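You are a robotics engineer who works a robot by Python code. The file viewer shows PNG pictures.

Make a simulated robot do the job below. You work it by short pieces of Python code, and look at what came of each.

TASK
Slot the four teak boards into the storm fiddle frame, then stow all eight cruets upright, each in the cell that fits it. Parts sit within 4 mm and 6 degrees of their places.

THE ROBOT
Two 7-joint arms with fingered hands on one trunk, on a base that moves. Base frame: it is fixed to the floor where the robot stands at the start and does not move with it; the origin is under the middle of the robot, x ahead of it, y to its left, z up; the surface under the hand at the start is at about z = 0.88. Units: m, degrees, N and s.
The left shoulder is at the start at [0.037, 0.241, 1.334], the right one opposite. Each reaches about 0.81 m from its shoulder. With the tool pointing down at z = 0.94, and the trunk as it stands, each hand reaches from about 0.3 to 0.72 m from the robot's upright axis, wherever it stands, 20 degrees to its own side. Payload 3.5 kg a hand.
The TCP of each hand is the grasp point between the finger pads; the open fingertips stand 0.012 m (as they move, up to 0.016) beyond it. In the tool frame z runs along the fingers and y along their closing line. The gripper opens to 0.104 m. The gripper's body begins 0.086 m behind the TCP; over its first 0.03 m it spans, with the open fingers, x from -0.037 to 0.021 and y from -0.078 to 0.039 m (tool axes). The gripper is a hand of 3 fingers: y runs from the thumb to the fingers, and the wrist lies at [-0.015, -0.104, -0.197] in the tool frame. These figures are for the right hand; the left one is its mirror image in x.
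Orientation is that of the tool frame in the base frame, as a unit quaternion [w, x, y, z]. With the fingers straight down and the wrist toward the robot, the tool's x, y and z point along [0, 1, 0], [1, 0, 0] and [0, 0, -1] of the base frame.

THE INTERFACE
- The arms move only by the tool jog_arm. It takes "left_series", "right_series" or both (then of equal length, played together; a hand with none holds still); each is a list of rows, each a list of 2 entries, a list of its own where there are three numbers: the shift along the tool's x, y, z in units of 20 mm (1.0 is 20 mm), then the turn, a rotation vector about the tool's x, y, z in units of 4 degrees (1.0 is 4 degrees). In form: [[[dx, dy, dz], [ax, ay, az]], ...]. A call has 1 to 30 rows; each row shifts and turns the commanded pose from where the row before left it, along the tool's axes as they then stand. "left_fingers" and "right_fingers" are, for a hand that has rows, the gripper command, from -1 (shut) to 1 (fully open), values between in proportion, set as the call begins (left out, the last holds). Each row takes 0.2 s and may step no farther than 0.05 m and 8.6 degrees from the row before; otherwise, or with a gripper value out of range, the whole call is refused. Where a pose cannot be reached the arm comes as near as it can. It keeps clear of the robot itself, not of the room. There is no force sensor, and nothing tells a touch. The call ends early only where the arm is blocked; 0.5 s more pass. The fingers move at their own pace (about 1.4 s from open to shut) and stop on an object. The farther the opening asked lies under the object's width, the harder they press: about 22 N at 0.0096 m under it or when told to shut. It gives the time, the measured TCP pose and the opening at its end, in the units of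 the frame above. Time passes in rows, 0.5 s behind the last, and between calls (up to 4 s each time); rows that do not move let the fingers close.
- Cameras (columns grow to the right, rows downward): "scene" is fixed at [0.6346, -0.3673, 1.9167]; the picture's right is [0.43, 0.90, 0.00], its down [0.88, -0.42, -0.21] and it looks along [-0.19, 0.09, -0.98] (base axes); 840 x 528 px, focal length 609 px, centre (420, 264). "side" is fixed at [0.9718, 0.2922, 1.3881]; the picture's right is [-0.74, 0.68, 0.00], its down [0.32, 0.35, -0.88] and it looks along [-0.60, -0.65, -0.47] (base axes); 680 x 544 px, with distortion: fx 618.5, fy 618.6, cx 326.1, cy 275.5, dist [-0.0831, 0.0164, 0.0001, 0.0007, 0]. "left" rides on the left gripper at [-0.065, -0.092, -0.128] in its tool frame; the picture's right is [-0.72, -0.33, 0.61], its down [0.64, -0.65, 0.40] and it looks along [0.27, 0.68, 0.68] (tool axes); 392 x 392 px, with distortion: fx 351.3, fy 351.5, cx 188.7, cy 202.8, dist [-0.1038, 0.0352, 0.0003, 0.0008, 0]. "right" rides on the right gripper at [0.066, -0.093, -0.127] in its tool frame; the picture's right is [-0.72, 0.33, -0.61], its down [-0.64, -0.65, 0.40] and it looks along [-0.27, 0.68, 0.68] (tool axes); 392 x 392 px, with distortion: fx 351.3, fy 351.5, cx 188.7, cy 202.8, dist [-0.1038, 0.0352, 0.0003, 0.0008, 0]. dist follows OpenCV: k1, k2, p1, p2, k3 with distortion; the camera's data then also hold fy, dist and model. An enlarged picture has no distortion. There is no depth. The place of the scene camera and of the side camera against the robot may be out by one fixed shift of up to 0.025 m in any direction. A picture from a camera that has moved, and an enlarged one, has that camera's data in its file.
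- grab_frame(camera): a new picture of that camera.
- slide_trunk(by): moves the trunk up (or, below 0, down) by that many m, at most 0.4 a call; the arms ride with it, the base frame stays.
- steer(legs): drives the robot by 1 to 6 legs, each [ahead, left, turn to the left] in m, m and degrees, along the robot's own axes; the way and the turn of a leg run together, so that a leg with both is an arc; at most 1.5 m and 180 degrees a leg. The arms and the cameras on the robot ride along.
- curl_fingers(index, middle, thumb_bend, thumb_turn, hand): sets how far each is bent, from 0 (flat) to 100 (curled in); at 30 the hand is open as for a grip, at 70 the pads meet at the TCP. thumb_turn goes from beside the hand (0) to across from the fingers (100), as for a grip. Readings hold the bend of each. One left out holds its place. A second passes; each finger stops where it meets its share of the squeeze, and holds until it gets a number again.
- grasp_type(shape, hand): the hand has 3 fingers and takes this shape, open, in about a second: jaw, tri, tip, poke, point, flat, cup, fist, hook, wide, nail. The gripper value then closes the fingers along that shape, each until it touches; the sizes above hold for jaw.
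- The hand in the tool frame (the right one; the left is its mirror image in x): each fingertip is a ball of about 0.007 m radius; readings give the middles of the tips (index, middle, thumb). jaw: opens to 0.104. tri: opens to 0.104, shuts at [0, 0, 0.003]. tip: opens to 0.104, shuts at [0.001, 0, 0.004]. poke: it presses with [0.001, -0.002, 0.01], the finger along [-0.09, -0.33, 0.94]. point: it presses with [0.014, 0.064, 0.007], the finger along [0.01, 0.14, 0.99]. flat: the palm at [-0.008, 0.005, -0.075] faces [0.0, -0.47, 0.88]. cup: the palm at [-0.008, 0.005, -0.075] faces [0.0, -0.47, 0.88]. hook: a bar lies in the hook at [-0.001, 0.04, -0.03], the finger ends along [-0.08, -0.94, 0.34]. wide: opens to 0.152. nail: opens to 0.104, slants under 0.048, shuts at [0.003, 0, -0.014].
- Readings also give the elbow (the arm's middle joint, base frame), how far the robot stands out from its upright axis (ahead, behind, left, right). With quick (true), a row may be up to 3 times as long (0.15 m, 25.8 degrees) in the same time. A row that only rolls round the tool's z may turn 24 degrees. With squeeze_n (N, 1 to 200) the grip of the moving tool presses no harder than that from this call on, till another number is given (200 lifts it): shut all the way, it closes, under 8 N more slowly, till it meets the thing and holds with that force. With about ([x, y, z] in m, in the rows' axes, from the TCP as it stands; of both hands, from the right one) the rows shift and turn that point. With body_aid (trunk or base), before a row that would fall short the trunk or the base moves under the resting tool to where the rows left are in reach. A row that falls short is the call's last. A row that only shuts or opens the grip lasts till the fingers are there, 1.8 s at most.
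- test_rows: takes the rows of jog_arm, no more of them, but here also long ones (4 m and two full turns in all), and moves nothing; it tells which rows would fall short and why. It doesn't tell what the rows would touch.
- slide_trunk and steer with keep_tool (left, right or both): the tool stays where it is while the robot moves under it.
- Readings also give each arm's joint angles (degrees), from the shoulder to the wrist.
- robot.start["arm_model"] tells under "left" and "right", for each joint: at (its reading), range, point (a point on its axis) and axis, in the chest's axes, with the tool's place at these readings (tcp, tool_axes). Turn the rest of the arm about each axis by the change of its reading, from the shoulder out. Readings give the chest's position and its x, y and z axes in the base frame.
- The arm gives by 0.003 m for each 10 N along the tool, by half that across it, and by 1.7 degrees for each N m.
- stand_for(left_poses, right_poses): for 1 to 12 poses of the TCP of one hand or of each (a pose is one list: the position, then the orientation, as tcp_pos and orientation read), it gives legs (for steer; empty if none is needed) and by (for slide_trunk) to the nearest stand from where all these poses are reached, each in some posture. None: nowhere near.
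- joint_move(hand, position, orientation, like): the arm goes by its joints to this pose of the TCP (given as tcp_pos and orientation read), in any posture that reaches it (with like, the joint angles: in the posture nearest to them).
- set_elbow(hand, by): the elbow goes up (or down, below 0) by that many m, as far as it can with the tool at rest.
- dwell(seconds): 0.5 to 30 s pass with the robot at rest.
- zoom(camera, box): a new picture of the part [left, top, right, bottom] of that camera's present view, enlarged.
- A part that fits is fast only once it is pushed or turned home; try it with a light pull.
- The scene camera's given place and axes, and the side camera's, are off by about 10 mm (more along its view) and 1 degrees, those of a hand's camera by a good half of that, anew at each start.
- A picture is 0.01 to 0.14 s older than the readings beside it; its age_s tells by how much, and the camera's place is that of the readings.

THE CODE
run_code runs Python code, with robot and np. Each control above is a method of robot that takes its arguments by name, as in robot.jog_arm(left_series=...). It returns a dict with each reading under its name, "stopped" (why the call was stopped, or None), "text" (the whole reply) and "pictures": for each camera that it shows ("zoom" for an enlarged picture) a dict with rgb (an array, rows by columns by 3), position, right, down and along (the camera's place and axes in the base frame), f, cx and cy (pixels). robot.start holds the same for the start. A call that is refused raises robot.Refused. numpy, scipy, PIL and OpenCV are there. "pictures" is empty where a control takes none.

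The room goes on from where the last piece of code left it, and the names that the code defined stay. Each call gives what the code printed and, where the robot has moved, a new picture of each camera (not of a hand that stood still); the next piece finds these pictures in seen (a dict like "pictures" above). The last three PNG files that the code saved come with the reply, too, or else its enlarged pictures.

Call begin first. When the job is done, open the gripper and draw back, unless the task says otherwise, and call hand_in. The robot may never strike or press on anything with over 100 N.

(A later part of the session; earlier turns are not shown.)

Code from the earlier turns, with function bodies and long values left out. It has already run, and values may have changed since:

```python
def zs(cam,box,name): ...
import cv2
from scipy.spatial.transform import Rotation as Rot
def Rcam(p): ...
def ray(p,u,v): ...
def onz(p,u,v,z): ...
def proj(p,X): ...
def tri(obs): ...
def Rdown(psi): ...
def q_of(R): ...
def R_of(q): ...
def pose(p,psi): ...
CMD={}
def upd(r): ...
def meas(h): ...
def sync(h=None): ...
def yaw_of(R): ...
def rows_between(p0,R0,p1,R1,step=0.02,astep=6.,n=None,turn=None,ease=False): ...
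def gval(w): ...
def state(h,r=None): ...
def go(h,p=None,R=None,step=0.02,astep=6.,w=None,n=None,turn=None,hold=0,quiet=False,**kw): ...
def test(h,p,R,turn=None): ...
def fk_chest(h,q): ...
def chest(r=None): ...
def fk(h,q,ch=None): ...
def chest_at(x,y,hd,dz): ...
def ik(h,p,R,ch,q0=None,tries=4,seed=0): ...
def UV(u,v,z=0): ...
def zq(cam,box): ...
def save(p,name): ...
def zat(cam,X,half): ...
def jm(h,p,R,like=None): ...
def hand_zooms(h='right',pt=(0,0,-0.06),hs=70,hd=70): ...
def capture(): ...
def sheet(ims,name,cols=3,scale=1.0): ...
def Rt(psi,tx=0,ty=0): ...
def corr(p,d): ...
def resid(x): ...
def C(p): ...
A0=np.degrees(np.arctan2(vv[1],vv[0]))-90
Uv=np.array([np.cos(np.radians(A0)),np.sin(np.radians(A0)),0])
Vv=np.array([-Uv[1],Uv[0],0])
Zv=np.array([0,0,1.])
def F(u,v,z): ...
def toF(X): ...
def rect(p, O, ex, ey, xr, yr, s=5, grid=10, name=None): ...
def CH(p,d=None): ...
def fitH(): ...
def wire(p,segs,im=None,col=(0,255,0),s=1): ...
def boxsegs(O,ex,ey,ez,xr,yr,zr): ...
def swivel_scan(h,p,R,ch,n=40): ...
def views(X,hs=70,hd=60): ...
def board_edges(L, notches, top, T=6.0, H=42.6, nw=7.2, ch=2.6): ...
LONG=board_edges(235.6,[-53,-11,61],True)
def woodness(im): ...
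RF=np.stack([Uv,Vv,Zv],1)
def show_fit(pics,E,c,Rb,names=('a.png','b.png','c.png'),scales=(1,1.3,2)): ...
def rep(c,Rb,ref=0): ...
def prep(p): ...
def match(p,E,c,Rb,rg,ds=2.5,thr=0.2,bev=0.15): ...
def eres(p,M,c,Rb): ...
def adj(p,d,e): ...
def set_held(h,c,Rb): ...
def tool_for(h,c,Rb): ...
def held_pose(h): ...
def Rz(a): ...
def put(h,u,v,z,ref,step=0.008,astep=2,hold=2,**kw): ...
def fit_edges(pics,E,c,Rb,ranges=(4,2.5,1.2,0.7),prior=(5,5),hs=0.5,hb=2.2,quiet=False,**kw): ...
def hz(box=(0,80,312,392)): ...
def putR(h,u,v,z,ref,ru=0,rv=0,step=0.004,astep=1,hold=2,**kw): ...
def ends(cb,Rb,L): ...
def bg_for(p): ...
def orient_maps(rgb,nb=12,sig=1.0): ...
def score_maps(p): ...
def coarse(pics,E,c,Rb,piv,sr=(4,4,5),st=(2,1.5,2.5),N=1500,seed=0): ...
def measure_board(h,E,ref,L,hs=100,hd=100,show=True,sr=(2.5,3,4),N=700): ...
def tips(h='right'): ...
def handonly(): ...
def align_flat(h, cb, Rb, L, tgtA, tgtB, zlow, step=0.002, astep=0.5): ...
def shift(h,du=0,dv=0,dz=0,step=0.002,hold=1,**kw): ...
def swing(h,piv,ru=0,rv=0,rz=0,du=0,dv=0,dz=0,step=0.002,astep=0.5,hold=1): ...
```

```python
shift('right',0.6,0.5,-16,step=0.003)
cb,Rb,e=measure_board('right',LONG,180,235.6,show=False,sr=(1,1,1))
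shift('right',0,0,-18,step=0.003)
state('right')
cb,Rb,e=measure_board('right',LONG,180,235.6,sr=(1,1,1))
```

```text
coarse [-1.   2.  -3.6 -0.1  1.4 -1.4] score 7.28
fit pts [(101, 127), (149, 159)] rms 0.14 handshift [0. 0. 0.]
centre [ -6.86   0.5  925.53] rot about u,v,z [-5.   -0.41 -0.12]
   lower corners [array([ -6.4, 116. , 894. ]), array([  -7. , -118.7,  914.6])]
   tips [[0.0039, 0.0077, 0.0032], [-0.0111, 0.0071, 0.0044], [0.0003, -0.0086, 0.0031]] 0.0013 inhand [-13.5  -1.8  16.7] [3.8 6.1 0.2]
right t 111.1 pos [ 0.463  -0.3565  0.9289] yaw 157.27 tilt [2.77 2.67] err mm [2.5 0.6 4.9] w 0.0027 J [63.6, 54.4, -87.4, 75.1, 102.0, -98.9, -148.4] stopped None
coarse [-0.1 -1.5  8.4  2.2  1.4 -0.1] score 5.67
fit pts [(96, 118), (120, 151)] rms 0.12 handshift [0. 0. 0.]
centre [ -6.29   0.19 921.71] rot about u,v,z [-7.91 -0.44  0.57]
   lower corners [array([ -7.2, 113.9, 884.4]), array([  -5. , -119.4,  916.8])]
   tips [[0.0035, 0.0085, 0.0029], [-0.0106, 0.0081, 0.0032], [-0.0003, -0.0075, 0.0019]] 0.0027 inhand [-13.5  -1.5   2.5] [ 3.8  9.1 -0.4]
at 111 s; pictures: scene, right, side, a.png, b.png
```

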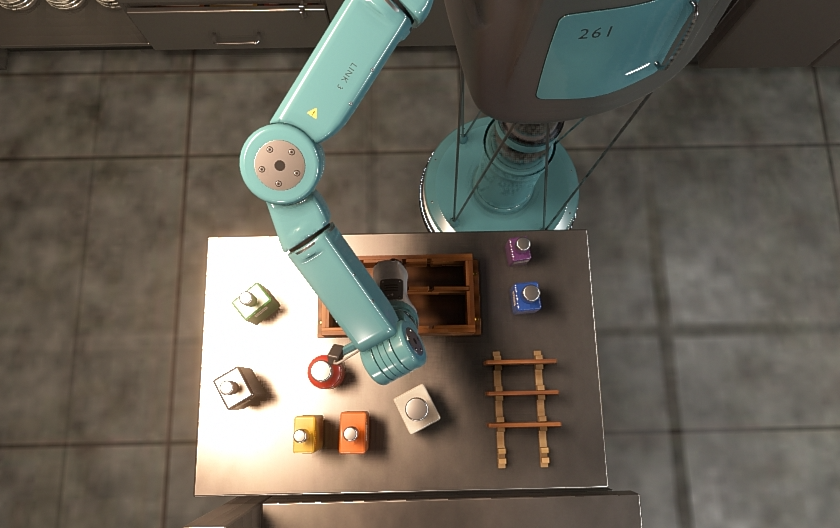

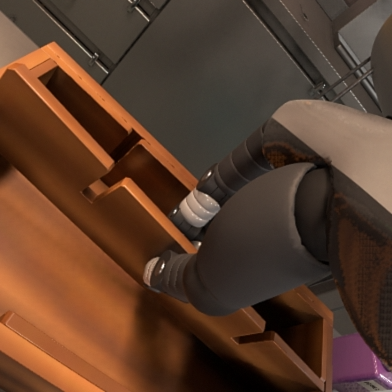

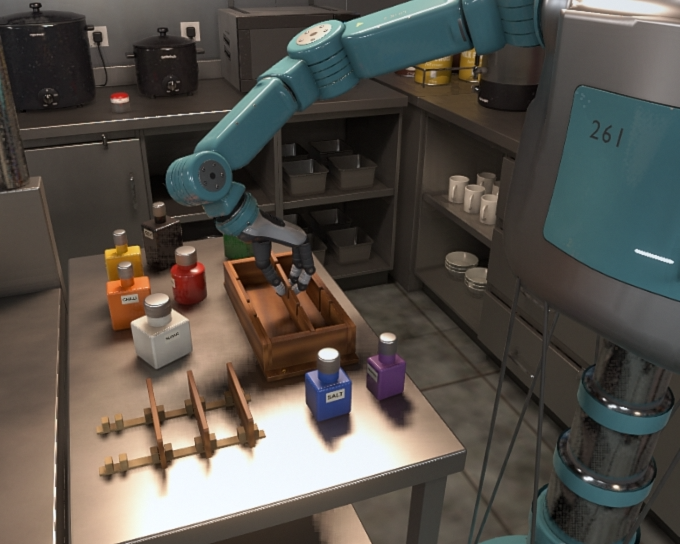

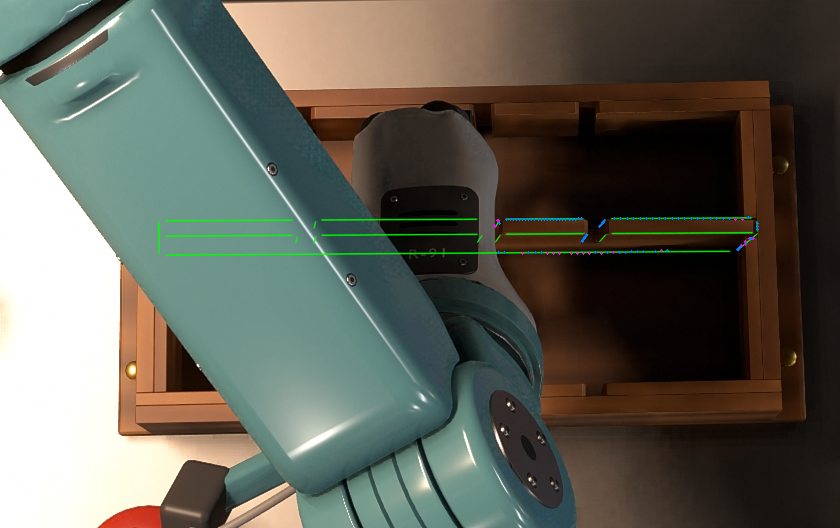

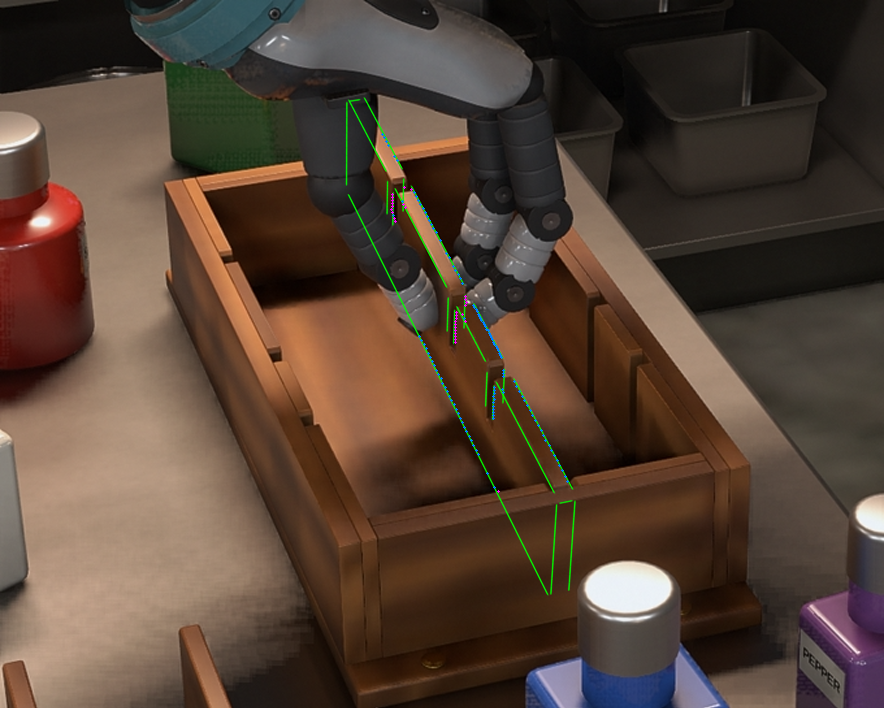

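```python
cw,Rw=cb.copy(),Rb.copy()
shift('right',0,0,6,step=0.003);state('right')
go('right',w=0.02,hold=4)
def look_board(E,c,R,ref,L,sr=(3,0.5,0.3),st=(0.5,0.7,6),hs=100,hd=100,N=700):
    a,b=views(c,hs=hs,hd=hd);pics=[a,b]
    cb,Rb=coarse(pics,E,c,R,c,sr=sr,st=st,N=N);cb,Rb=fit_edges(pics,E,cb,Rb,ranges=(1.2,0.8,0.6));rep(cb,Rb,ref);ends(cb,Rb,L);show_fit(pics,E,cb,Rb);return cb,Rb
shift('right',0,0,35,step=0.01)
cb,Rb=look_board(LONG,F(-6.9,0,914),RF@Rot.from_euler('x',-4,degrees=True).as_matrix()@Rz(180),180,235.6)
```

```text
right t 111.9 pos [ 0.4636 -0.3569  0.9303] yaw 157.11 tilt [2.74 2.51] err mm [3.1 0.2 0.3] w 0.0027 J [63.6, 54.6, -87.3, 75.6, 102.0, -98.9, -148.0] stopped None
right t 113.9 pos [ 0.463  -0.3579  0.927 ] yaw 157.11 tilt [2.68 2.6 ] err mm [ 2.5 -0.8 -3. ] w 0.0197 J [63.4, 54.5, -87.4, 75.3, 101.8, -98.6, -148.2] stopped None
coarse [ 0.3  0.2  7.3 -1.7  0.4 -0.1] score 7.88
fit pts [(104, 131), (165, 173)] rms 0.11 handshift [0. 0. 0.]
centre [ -6.78   0.17 920.57] rot about u,v,z [-6.66 -0.49  0.06]
   lower corners [array([ -6.7, 114.7, 885.7]), array([  -6.5, -119.3,  913.1])]
at 115 s; pictures: scene, right, side, a.png, b.png
```

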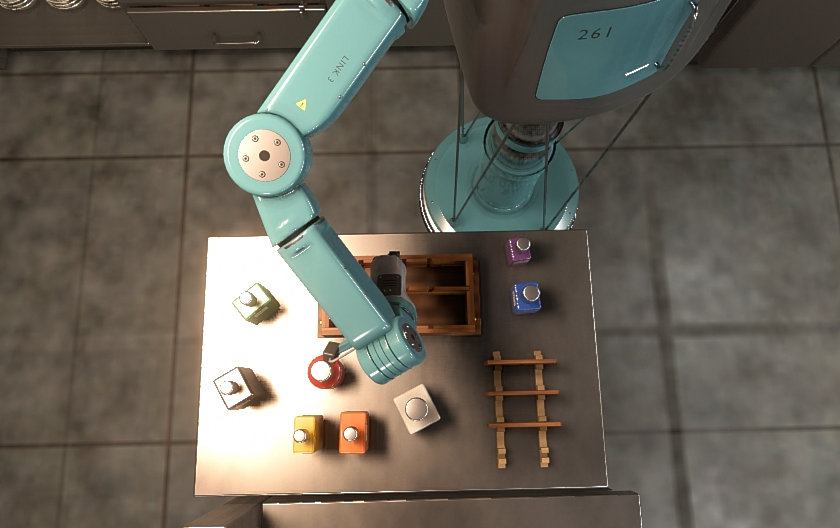

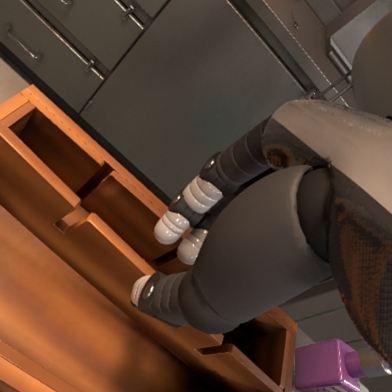

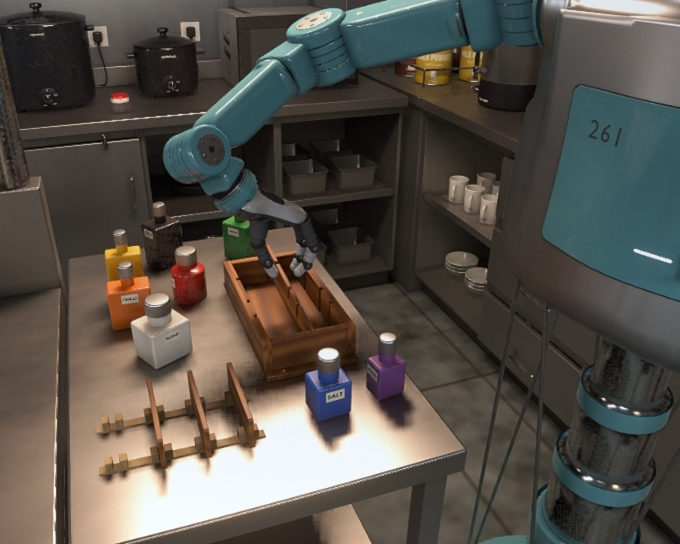

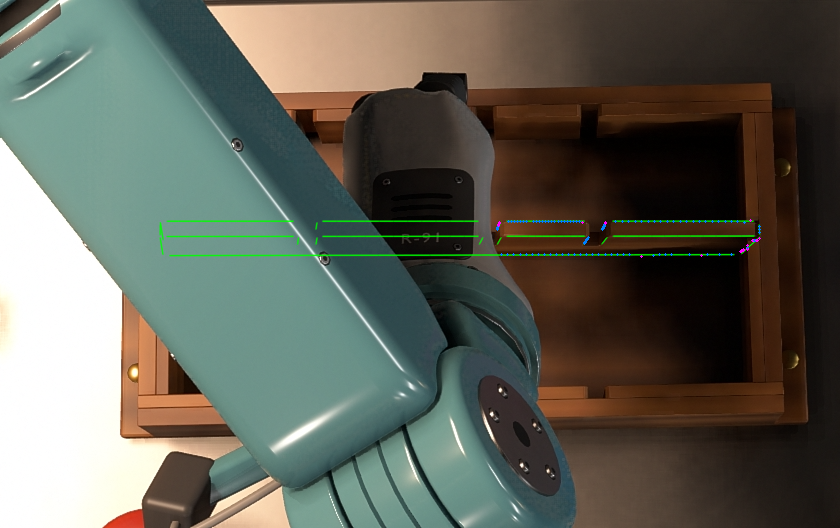

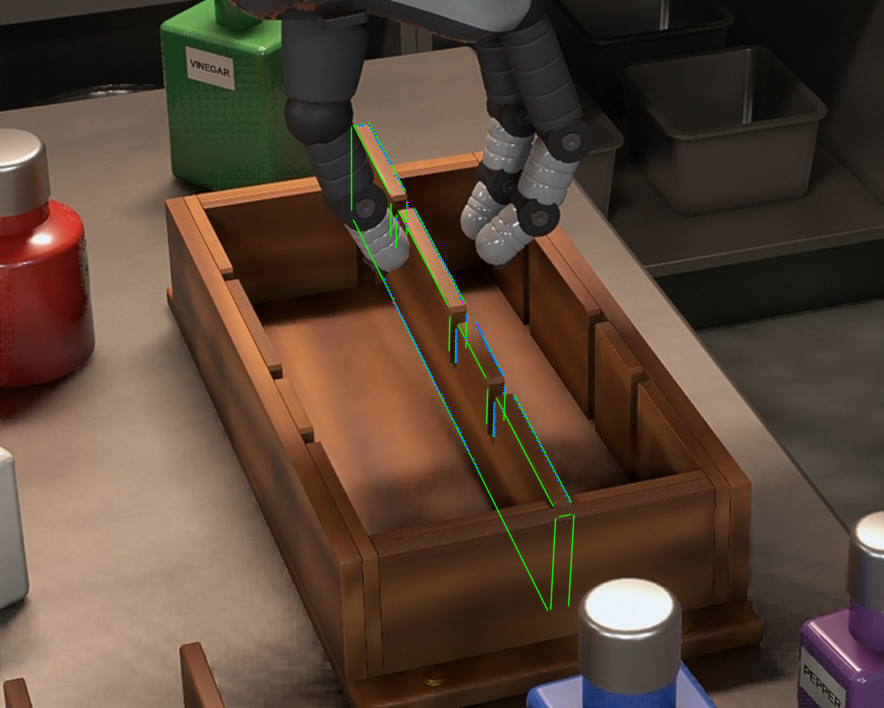

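```python
shift('right',0,0,20,step=0.01)
go('right',F(-7.5,-93,985),A0+180,step=0.015,astep=2,w=0.0,hold=3)
go('right',F(-7.5,-93,965),step=0.005,hold=1)
for z in (959,954):
    go('right',F(-7.5,-93,z),step=0.002,hold=1)
cb,Rb=look_board(LONG,cb,Rb,180,235.6)
```

```text
right t 117.9 pos [ 0.4306 -0.4294  0.9825] yaw 156.90 tilt [ 0.16 -0.03] err mm [ 1.   1.1 -2.5] w 0.0 J [67.6, 67.8, -85.8, 81.9, 100.1, -103.0, -153.3] stopped None
right t 119.1 pos [ 0.4291 -0.4307  0.965 ] yaw 156.84 tilt [ 0.06 -0.1 ] err mm [-0.5 -0.2  0. ] w 0.0 J [65.7, 66.4, -86.1, 79.8, 99.3, -100.9, -154.4] stopped None
right t 120.0 pos [ 0.4296 -0.4298  0.9644] yaw 156.74 tilt [-0.19 -0.13] err mm [-0.   0.7  5.4] w 0.0 J [65.6, 66.2, -86.0, 79.5, 99.2, -100.8, -154.4] stopped None
right t 120.9 pos [ 0.43   -0.4298  0.9642] yaw 156.84 tilt [-0.16 -0.38] err mm [ 0.4  0.7 10.2] w 0.0 J [65.4, 66.2, -85.9, 79.3, 99.1, -100.7, -154.5] stopped None
coarse [-0.1 -0.1  0.2  0.3  0.6 -0.4] score 11.35
fit pts [(205, 222), (194, 210)] rms 0.15 handshift [0. 0. 0.]
centre [ -6.88   0.19 920.19] rot about u,v,z [-5.7  -0.37 -0.24]
   lower corners [array([ -6.2, 115.3, 887.3]), array([  -7.3, -119.1,  910.7])]
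at 121 s; pictures: scene, right, side, a.png, b.png
```

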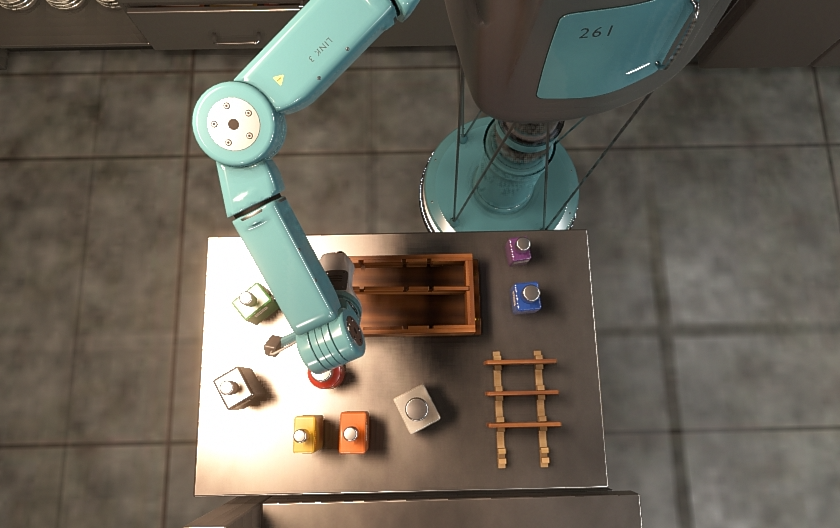

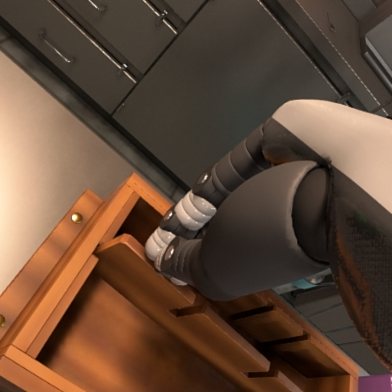

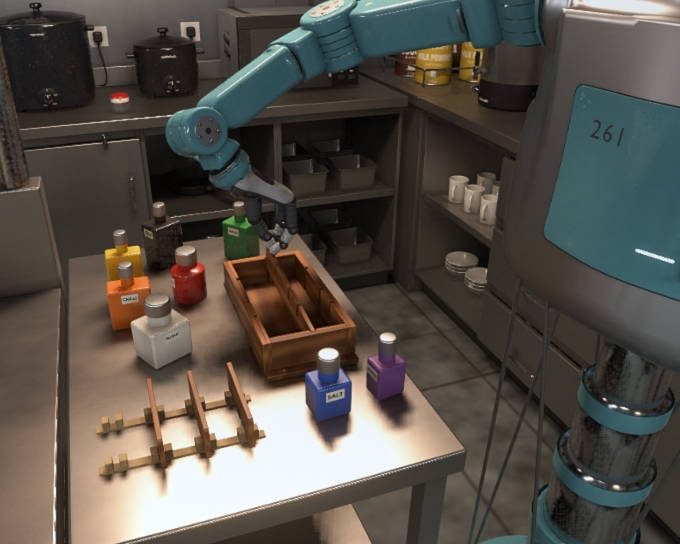

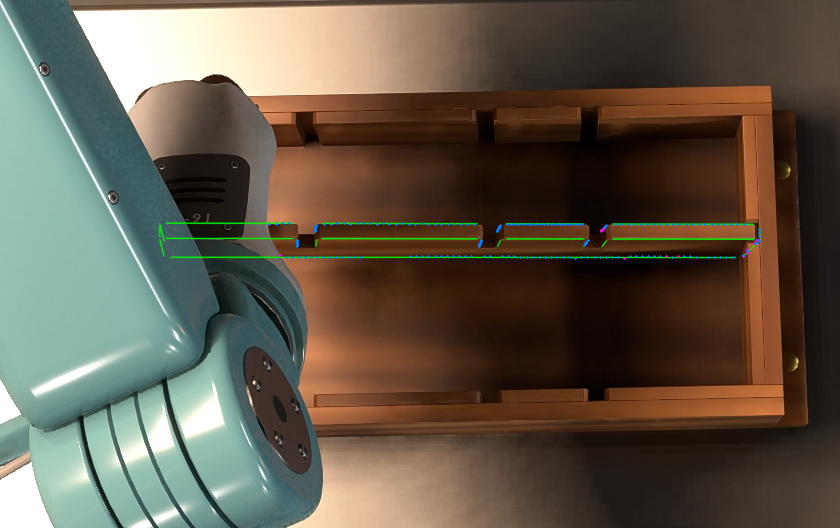

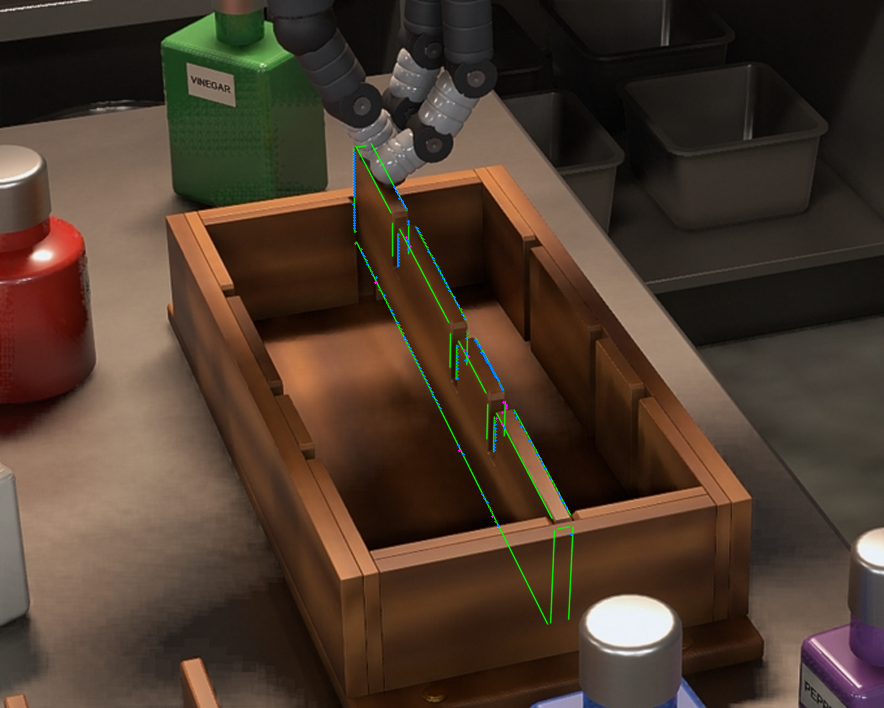

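```python
go('right',F(-7.5,-93,975),step=0.005,hold=1)
a=zq('right',(30,200,170,340));save(cv2.resize(a['rgb'],None,fx=2,fy=2,interpolation=cv2.INTER_CUBIC),'a.png')
b=C(zat('side',F(-7,-110,920),45));save(b,'b.png')
c=C(zat('scene',F(-7,110,925),35));save(c,'c.png')
```

```text
right t 122.3 pos [ 0.4302 -0.4299  0.9724] yaw 156.90 tilt [ 0.06 -0.1 ] err mm [ 0.6  0.6 -2.6] w 0.0 J [65.9, 67.0, -85.2, 80.8, 99.4, -101.9, -153.7] stopped None
at 122 s; pictures: scene, right, side, a.png, b.png, c.png
```

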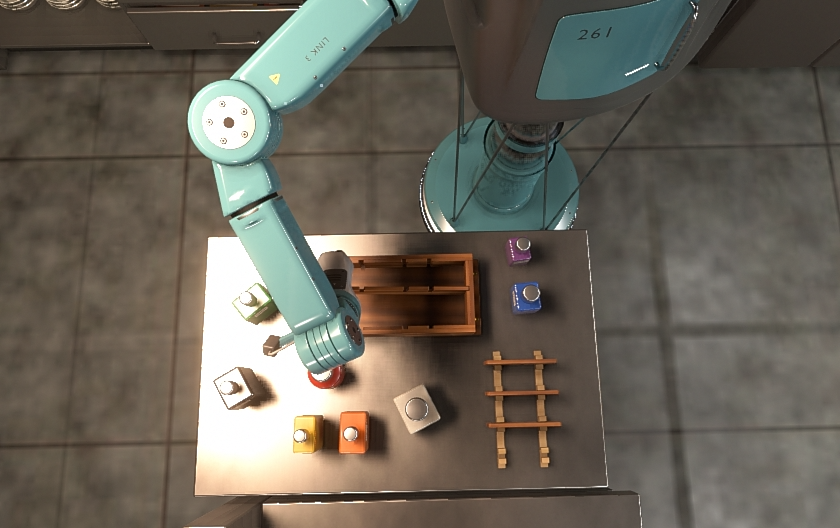

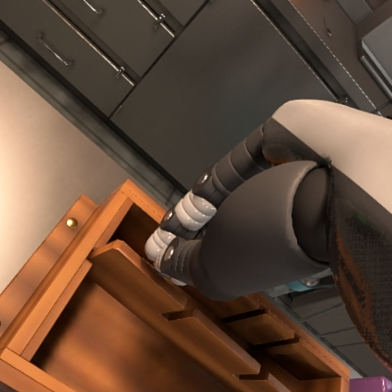

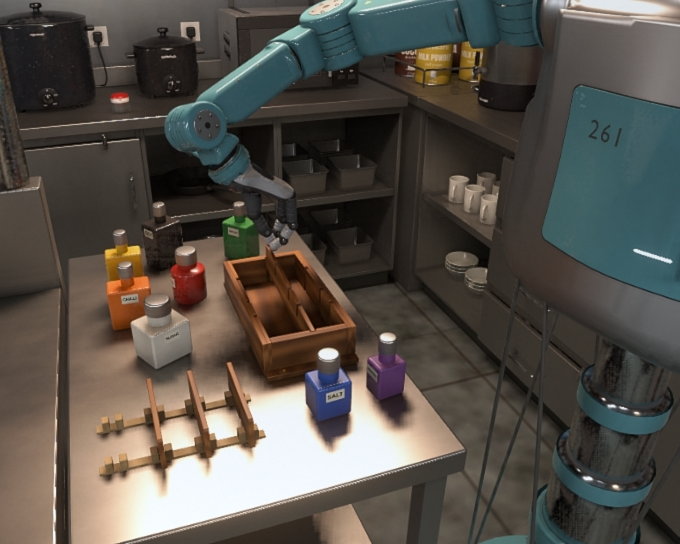

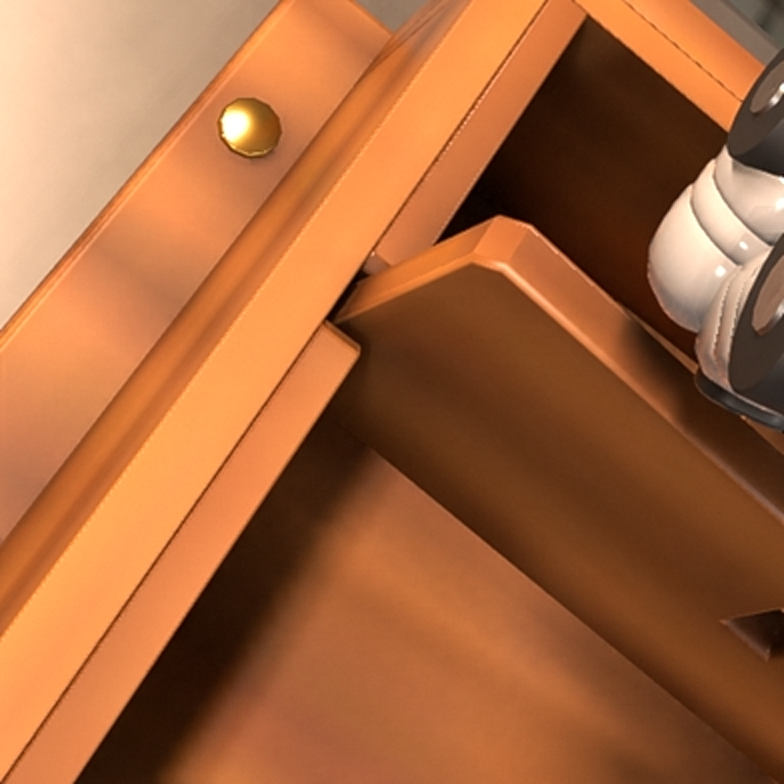

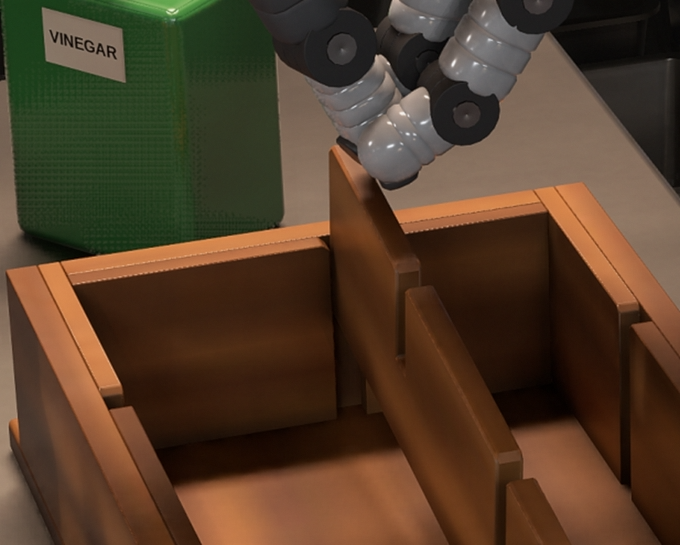

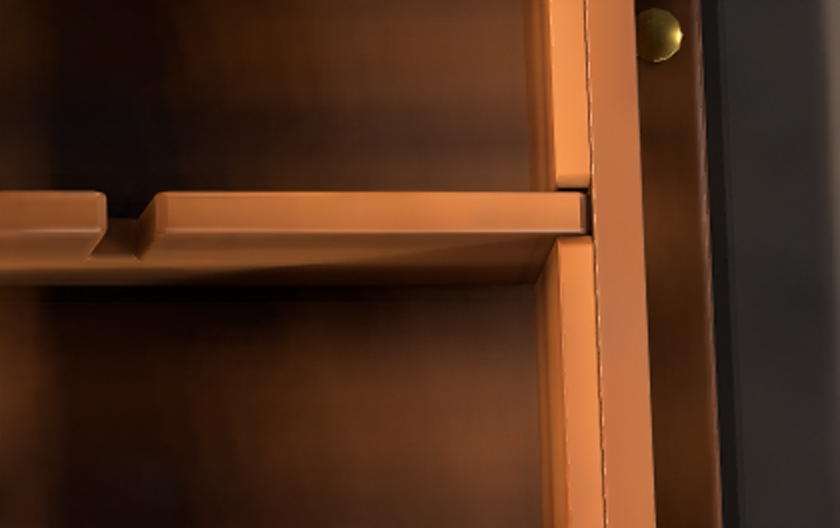

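```python
def hzr(box=(0,80,312,392)):
    p=CH(zq('right',box));p['hand']=True;return p
a,b=views(F(-6.9,0,920),hs=100,hd=100);c3=hzr((0,130,262,392));pics=[a,b,c3]
for ru in (-5.7,-6.7):
    c_,R_=fit_edges(pics,LONG,F(-6.8,0.2,920.5),RF@Rot.from_euler('x',ru,degrees=True).as_matrix()@Rz(180),ranges=(2,1.2,0.8,0.6),hb=3);rep(c_,R_,180);ends(c_,R_,235.6)
show_fit(pics,LONG,c_,R_)
go('right',F(-7.5,-95,967),step=0.004,hold=0)
go('right',F(-7.5,-95,958),step=0.002,hold=0)
for k in range(3):
    shift('right',2.5,0,0,step=0.0013,hold=0);shift('right',-5,0,0,step=0.0013,hold=0);shift('right',2.5,0,0,step=0.0013,hold=0);state('right')
```

```text
fit pts [(201, 221), (200, 215), (132, 140)] rms 0.13 handshift [1.86 0.27 0.24]
centre [ -6.93   0.19 919.96] rot about u,v,z [-5.87 -0.37 -0.2 ]
   lower corners [array([ -6.3, 115.2, 886.7]), array([  -7.3, -119.2,  910.8])]
fit pts [(201, 222), (200, 215), (132, 140)] rms 0.13 handshift [1.86 0.27 0.25]
centre [ -6.93   0.19 919.96] rot about u,v,z [-5.87 -0.37 -0.2 ]
   lower corners [array([ -6.3, 115.2, 886.7]), array([  -7.3, -119.2,  910.8])]
right t 123.2 pos [ 0.4277 -0.4323  0.9649] yaw 156.90 tilt [ 0.06 -0.1 ] err mm [-1.2  0.1 -2.1] w 0.0 J [66.7, 66.5, -87.9, 79.4, 99.8, -100.2, -154.9] stopped None
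right t 124.4 pos [ 0.4282 -0.4322  0.9644] yaw 156.90 tilt [ 0.03 -0.25] err mm [-0.7  0.2  6.4] w 0.0 J [66.4, 66.2, -87.7, 78.9, 99.6, -100.2, -155.1] stopped None
right t 127.1 pos [ 0.4303 -0.4318  0.9655] yaw 156.90 tilt [ 0.03 -0.25] err mm [1.4 0.6 7.5] w 0.0 J [66.3, 66.2, -87.5, 79.1, 99.5, -100.1, -155.0] stopped None
right t 130.2 pos [ 0.4302 -0.4331  0.964 ] yaw 156.84 tilt [-0.03 -0.16] err mm [ 1.3 -0.7  6. ] w 0.0 J [66.2, 66.0, -87.3, 78.7, 99.5, -100.4, -155.2] stopped None
right t 133.3 pos [ 0.4301 -0.4317  0.9641] yaw 157.00 tilt [ 0.22 -0.13] err mm [1.2 0.7 6.1] w 0.0 J [66.1, 66.0, -87.0, 78.7, 99.4, -100.4, -155.1] stopped None
at 133 s; pictures: scene, right, side, a.png, b.png, c.png
```

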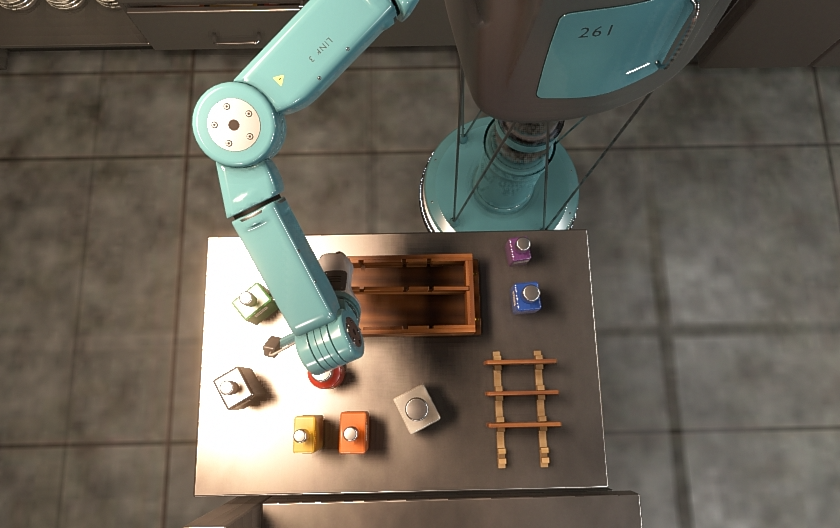

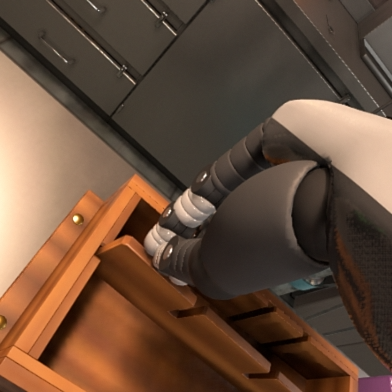

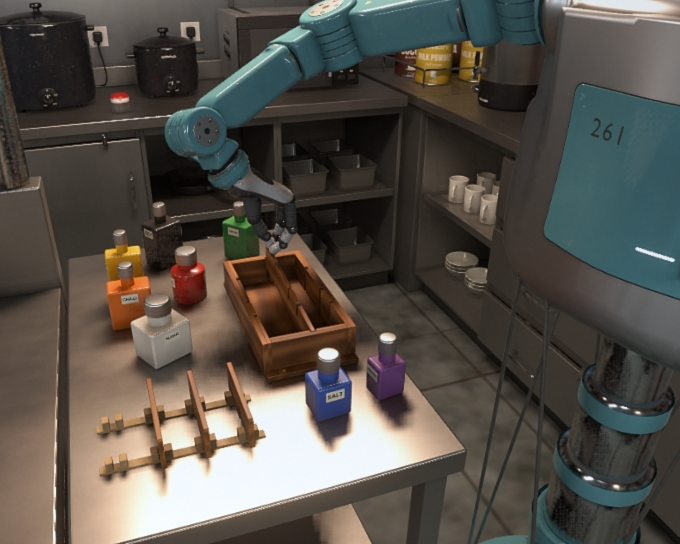

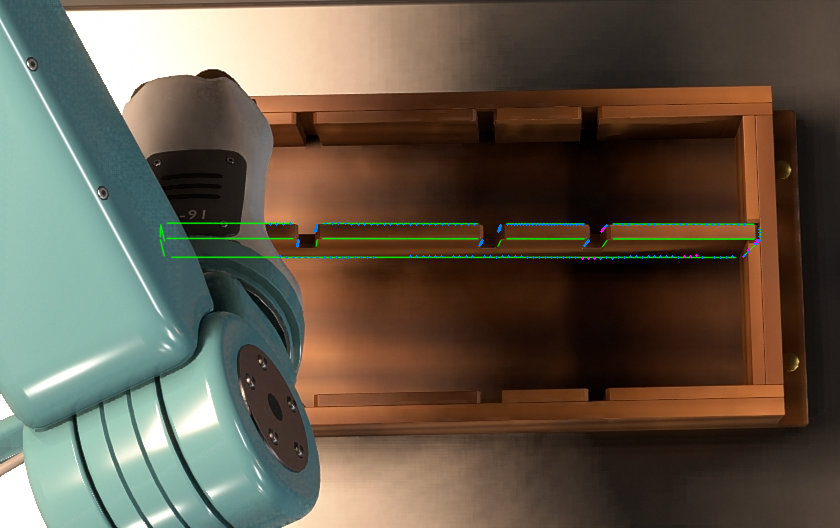

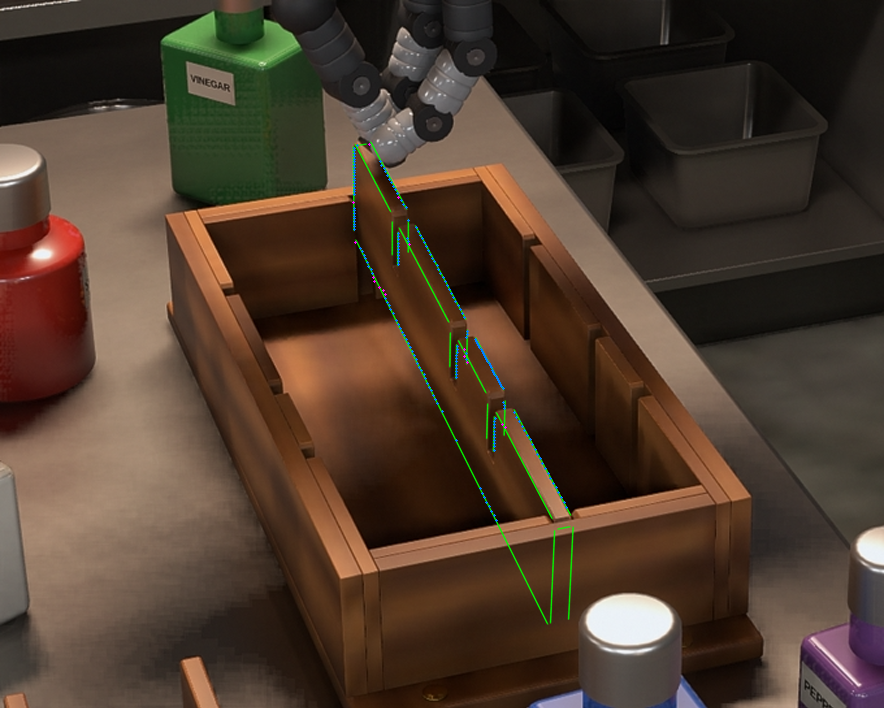

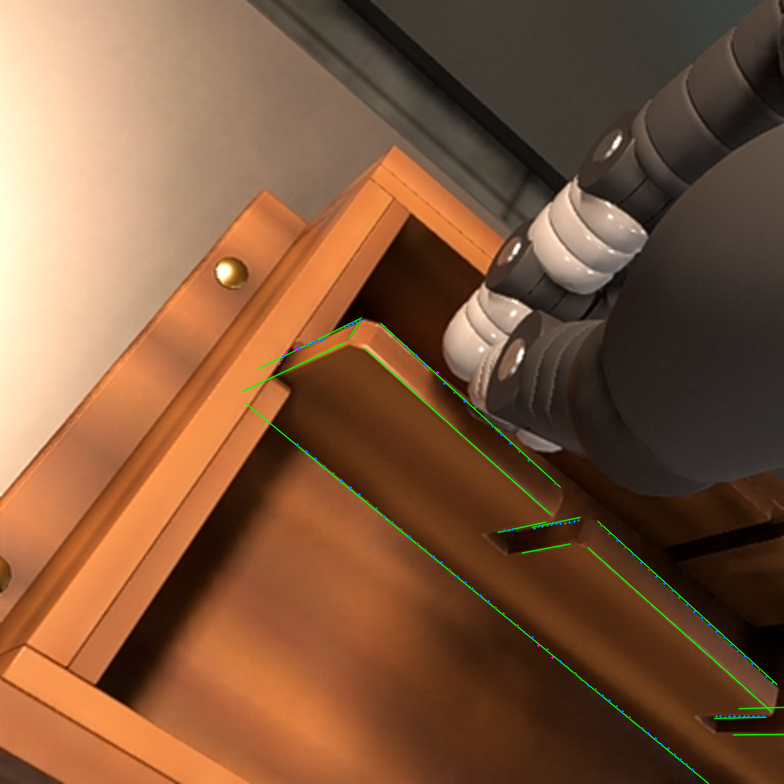

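```python
go('right',F(-7.5,-93,985),step=0.005,hold=0,quiet=True)
go('right',F(-7.5,84,985),step=0.02,w=0.02,hold=1,quiet=True)
go('right',F(-7.5,84,924),step=0.008,hold=1)
a,b=views(F(-6.9,60,925),hs=70,hd=70);save(b,'a.png')
go('right',w=0.0,hold=5);tips()
for k in range(3):
    shift('right',0,0,4,step=0.002);state('right')
cb,Rb=look_board(LONG,F(-6.9,0,924),RF@Rot.from_euler('x',-3.5,degrees=True).as_matrix()@Rz(180),180,235.6)
```

```text
right t 139.4 pos [ 0.5004 -0.2689  0.9218] yaw 157.00 tilt [0.19 0.13] err mm [ 1.7 -1.4 -2.2] w 0.0196 J [64.2, 44.4, -87.7, 79.1, 100.5, -94.1, -133.9] stopped None
right t 141.4 pos [ 0.4978 -0.2691  0.9199] yaw 156.84 tilt [0.13 0.22] err mm [-0.9 -1.6 -4.1] w 0.0006 J [64.1, 44.5, -87.8, 79.2, 100.6, -94.2, -133.8] stopped None
   tips [[0.0041, 0.0072, 0.0042], [-0.0105, 0.0081, 0.0041], [-0.0006, -0.007, 0.0021]] 0.0006 [69.0, 69.0, 69.0, 100.0]
right t 142.1 pos [ 0.4979 -0.2693  0.9215] yaw 157.00 tilt [0.13 0.22] err mm [-0.8 -1.8 -6.5] w 0.0005 J [64.2, 44.8, -87.8, 79.7, 100.6, -94.2, -133.5] stopped None
right t 143.0 pos [ 0.4977 -0.2683  0.9239] yaw 156.84 tilt [0.07 0.32] err mm [-1.  -0.8 -8.1] w 0.0004 J [64.3, 44.8, -87.6, 79.8, 100.6, -94.5, -133.4] stopped None
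right t 143.6 pos [ 0.4995 -0.2676  0.9285] yaw 156.84 tilt [0.03 0.16] err mm [ 0.8 -0.1 -7.5] w 0.0004 J [64.6, 45.1, -87.4, 80.7, 100.8, -94.8, -132.8] stopped None
coarse [-0.3 -0.8 -7.7  1.8 -0.4 -0.8] score 3.27
fit pts [(73, 86), (44, 57)] rms 0.14 handshift [0. 0. 0.]
centre [ -7.35  -1.16 918.4 ] rot about u,v,z [-5.03 -0.39 -0.23]
   lower corners [array([ -6.7, 114.3, 886.9]), array([  -7.7, -120.4,  907.5])]
at 144 s; pictures: scene, right, side, a.png, b.png
```

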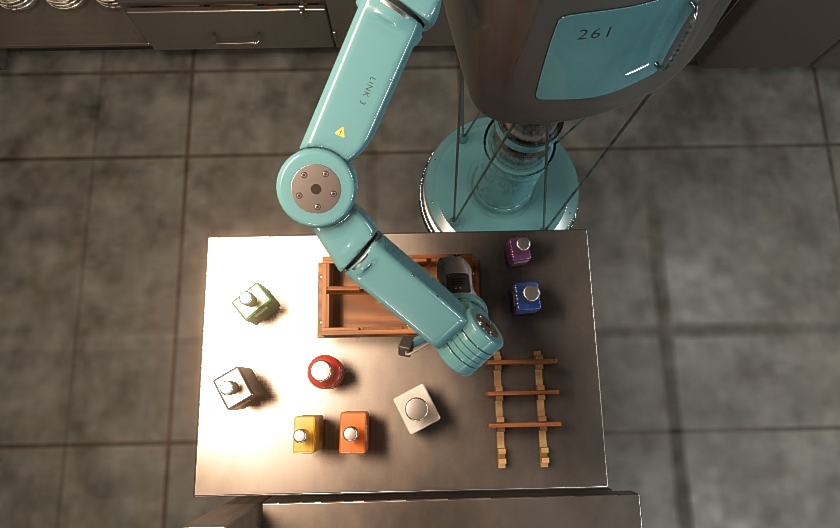

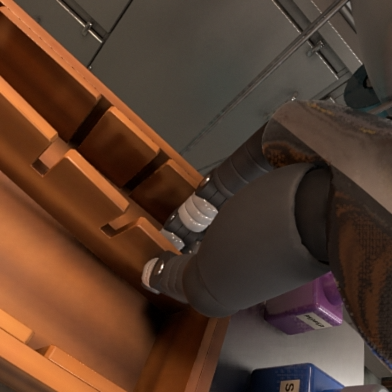

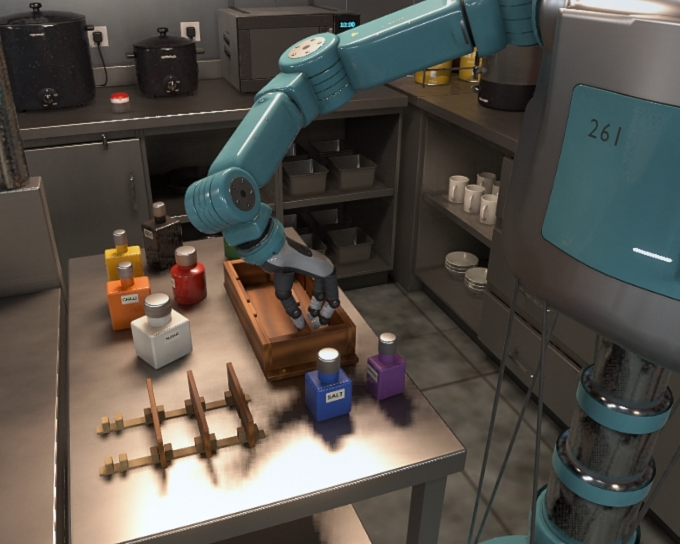

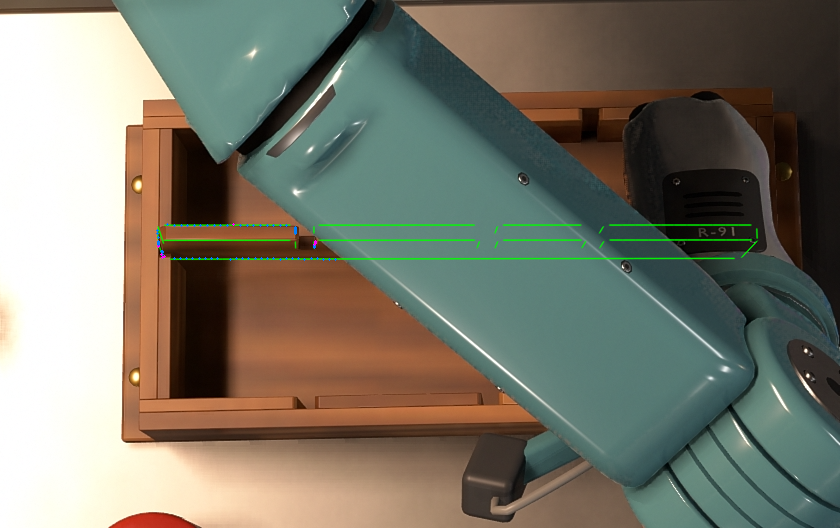

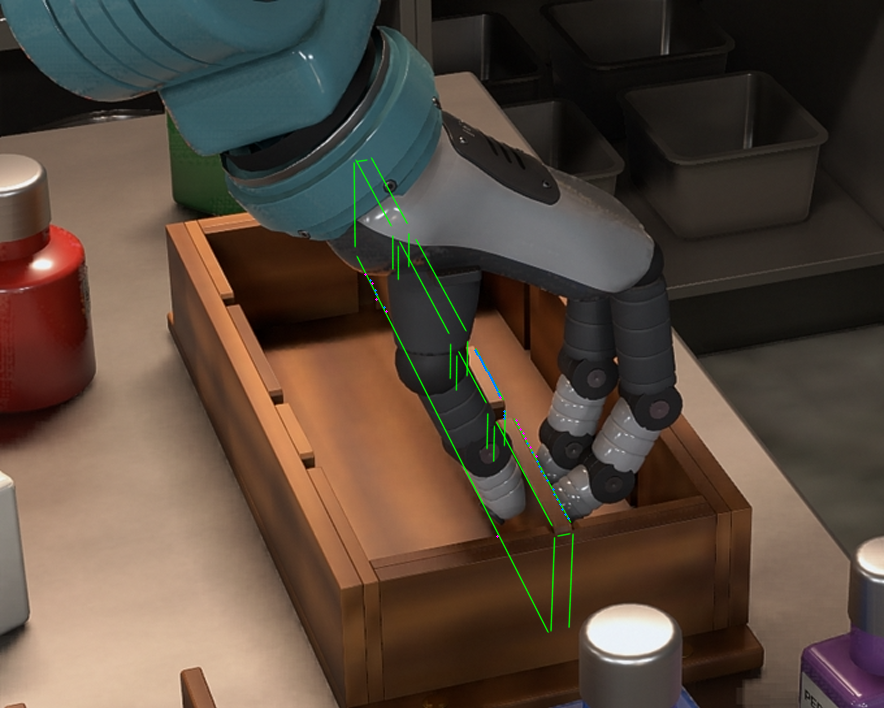

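```python
shift('right',0,0,-5,step=0.003,hold=0)
go('right',w=0.02,hold=3,quiet=True)
go('right',F(-7.5,84,985),step=0.012,hold=0,quiet=True)
go('right',F(-7.5,-97,985),step=0.02,w=0.0,hold=2,quiet=True)
go('right',F(-7.5,-97,969),step=0.005,hold=0)
for z in (960,954,951,948):
    r=go('right',F(-7.5,-97,z),step=0.002,hold=2)
    give=(meas('right')[0][2]-CMD['right'][0][2])*1000+2.2;print('   give %.1f mm ~ %.0f N'%(give,give/0.3))
    if r['stopped'] or meas('right')[0][2]<0.960: break
```

```text
right t 151.2 pos [ 0.4282 -0.4341  0.9663] yaw 156.74 tilt [ 0.22 -0.13] err mm [ 0.1  0.1 -2.7] w 0.0 J [66.8, 66.7, -87.5, 79.4, 99.7, -100.7, -155.1] stopped None
right t 152.6 pos [ 0.4272 -0.4342  0.9629] yaw 156.74 tilt [0.1  0.06] err mm [-0.9  0.   2.9] w 0.0 J [66.2, 66.4, -87.4, 78.9, 99.5, -100.5, -155.2] stopped None
   give 5.1 mm ~ 17 N
right t 153.8 pos [ 0.4272 -0.4337  0.9625] yaw 156.74 tilt [-0.06  0.1 ] err mm [-0.9  0.5  8.5] w 0.0 J [66.1, 66.2, -87.3, 78.5, 99.4, -100.5, -155.3] stopped None
   give 10.7 mm ~ 36 N
right t 154.8 pos [ 0.4279 -0.433   0.9628] yaw 156.74 tilt [0. 0.] err mm [-0.2  1.2 11.8] w 0.0 J [66.0, 66.1, -87.2, 78.4, 99.3, -100.4, -155.3] stopped None
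   give 14.0 mm ~ 47 N
right t 155.7 pos [ 0.4279 -0.4329  0.9627] yaw 156.74 tilt [-0.16  0.03] err mm [-0.2  1.3 14.7] w 0.0 J [65.9, 66.1, -87.2, 78.4, 99.3, -100.4, -155.3] stopped None
   give 16.9 mm ~ 56 N
at 156 s; pictures: scene, right, left, side
```

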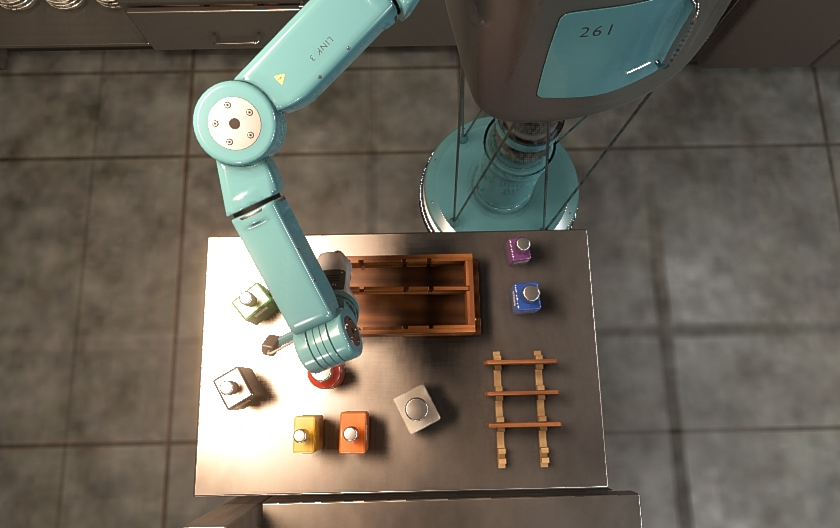

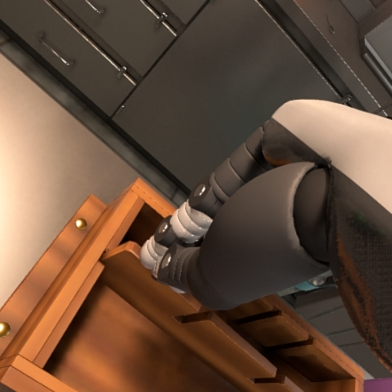

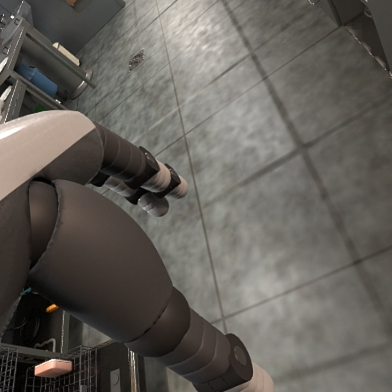

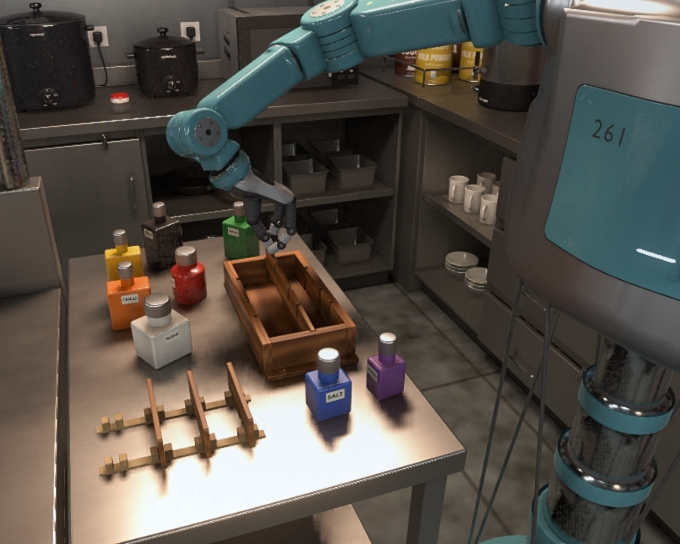

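```python
go('right',F(-7.5,-97,990),step=0.006,hold=0)
go('right',F(20,-20,1020),A0+90,step=0.015,astep=6,w=0.104,hold=0)
go('right',F(20,-50,1000),A0+100,step=0.015,astep=6,hold=1)
a,b=views(F(-6.9,0,920),hs=100,hd=100);c3=hzr((20,80,250,310))
save(a,'a.png');save(b,'b.png');save(cv2.resize(c3['rgb'],None,fx=2,fy=2,interpolation=cv2.INTER_CUBIC),'c.png')
```

```text
right t 157.6 pos [ 0.4301 -0.4357  0.9861] yaw 156.90 tilt [ 0.22 -0.13] err mm [ 2.  -1.5 -3.9] w 0.0 J [67.9, 68.2, -85.4, 81.7, 100.0, -103.7, -153.7] stopped None
right t 161.0 pos [ 0.4849 -0.374   1.0191] yaw 66.93 tilt [ 0.34 -0.07] err mm [ 1.5  0.  -0.9] w 0.0977 J [60.2, 83.4, -77.8, 96.8, 123.1, -58.4, -80.6] stopped None
right t 162.1 pos [ 0.474  -0.4032  0.9975] yaw 76.79 tilt [ 0.21 -0.14] err mm [ 2.3 -1.5 -2.5] w 0.0977 J [58.4, 80.1, -77.6, 86.6, 125.8, -67.0, -96.2] stopped None
at 163 s; pictures: scene, right, side, a.png, b.png, c.png
```

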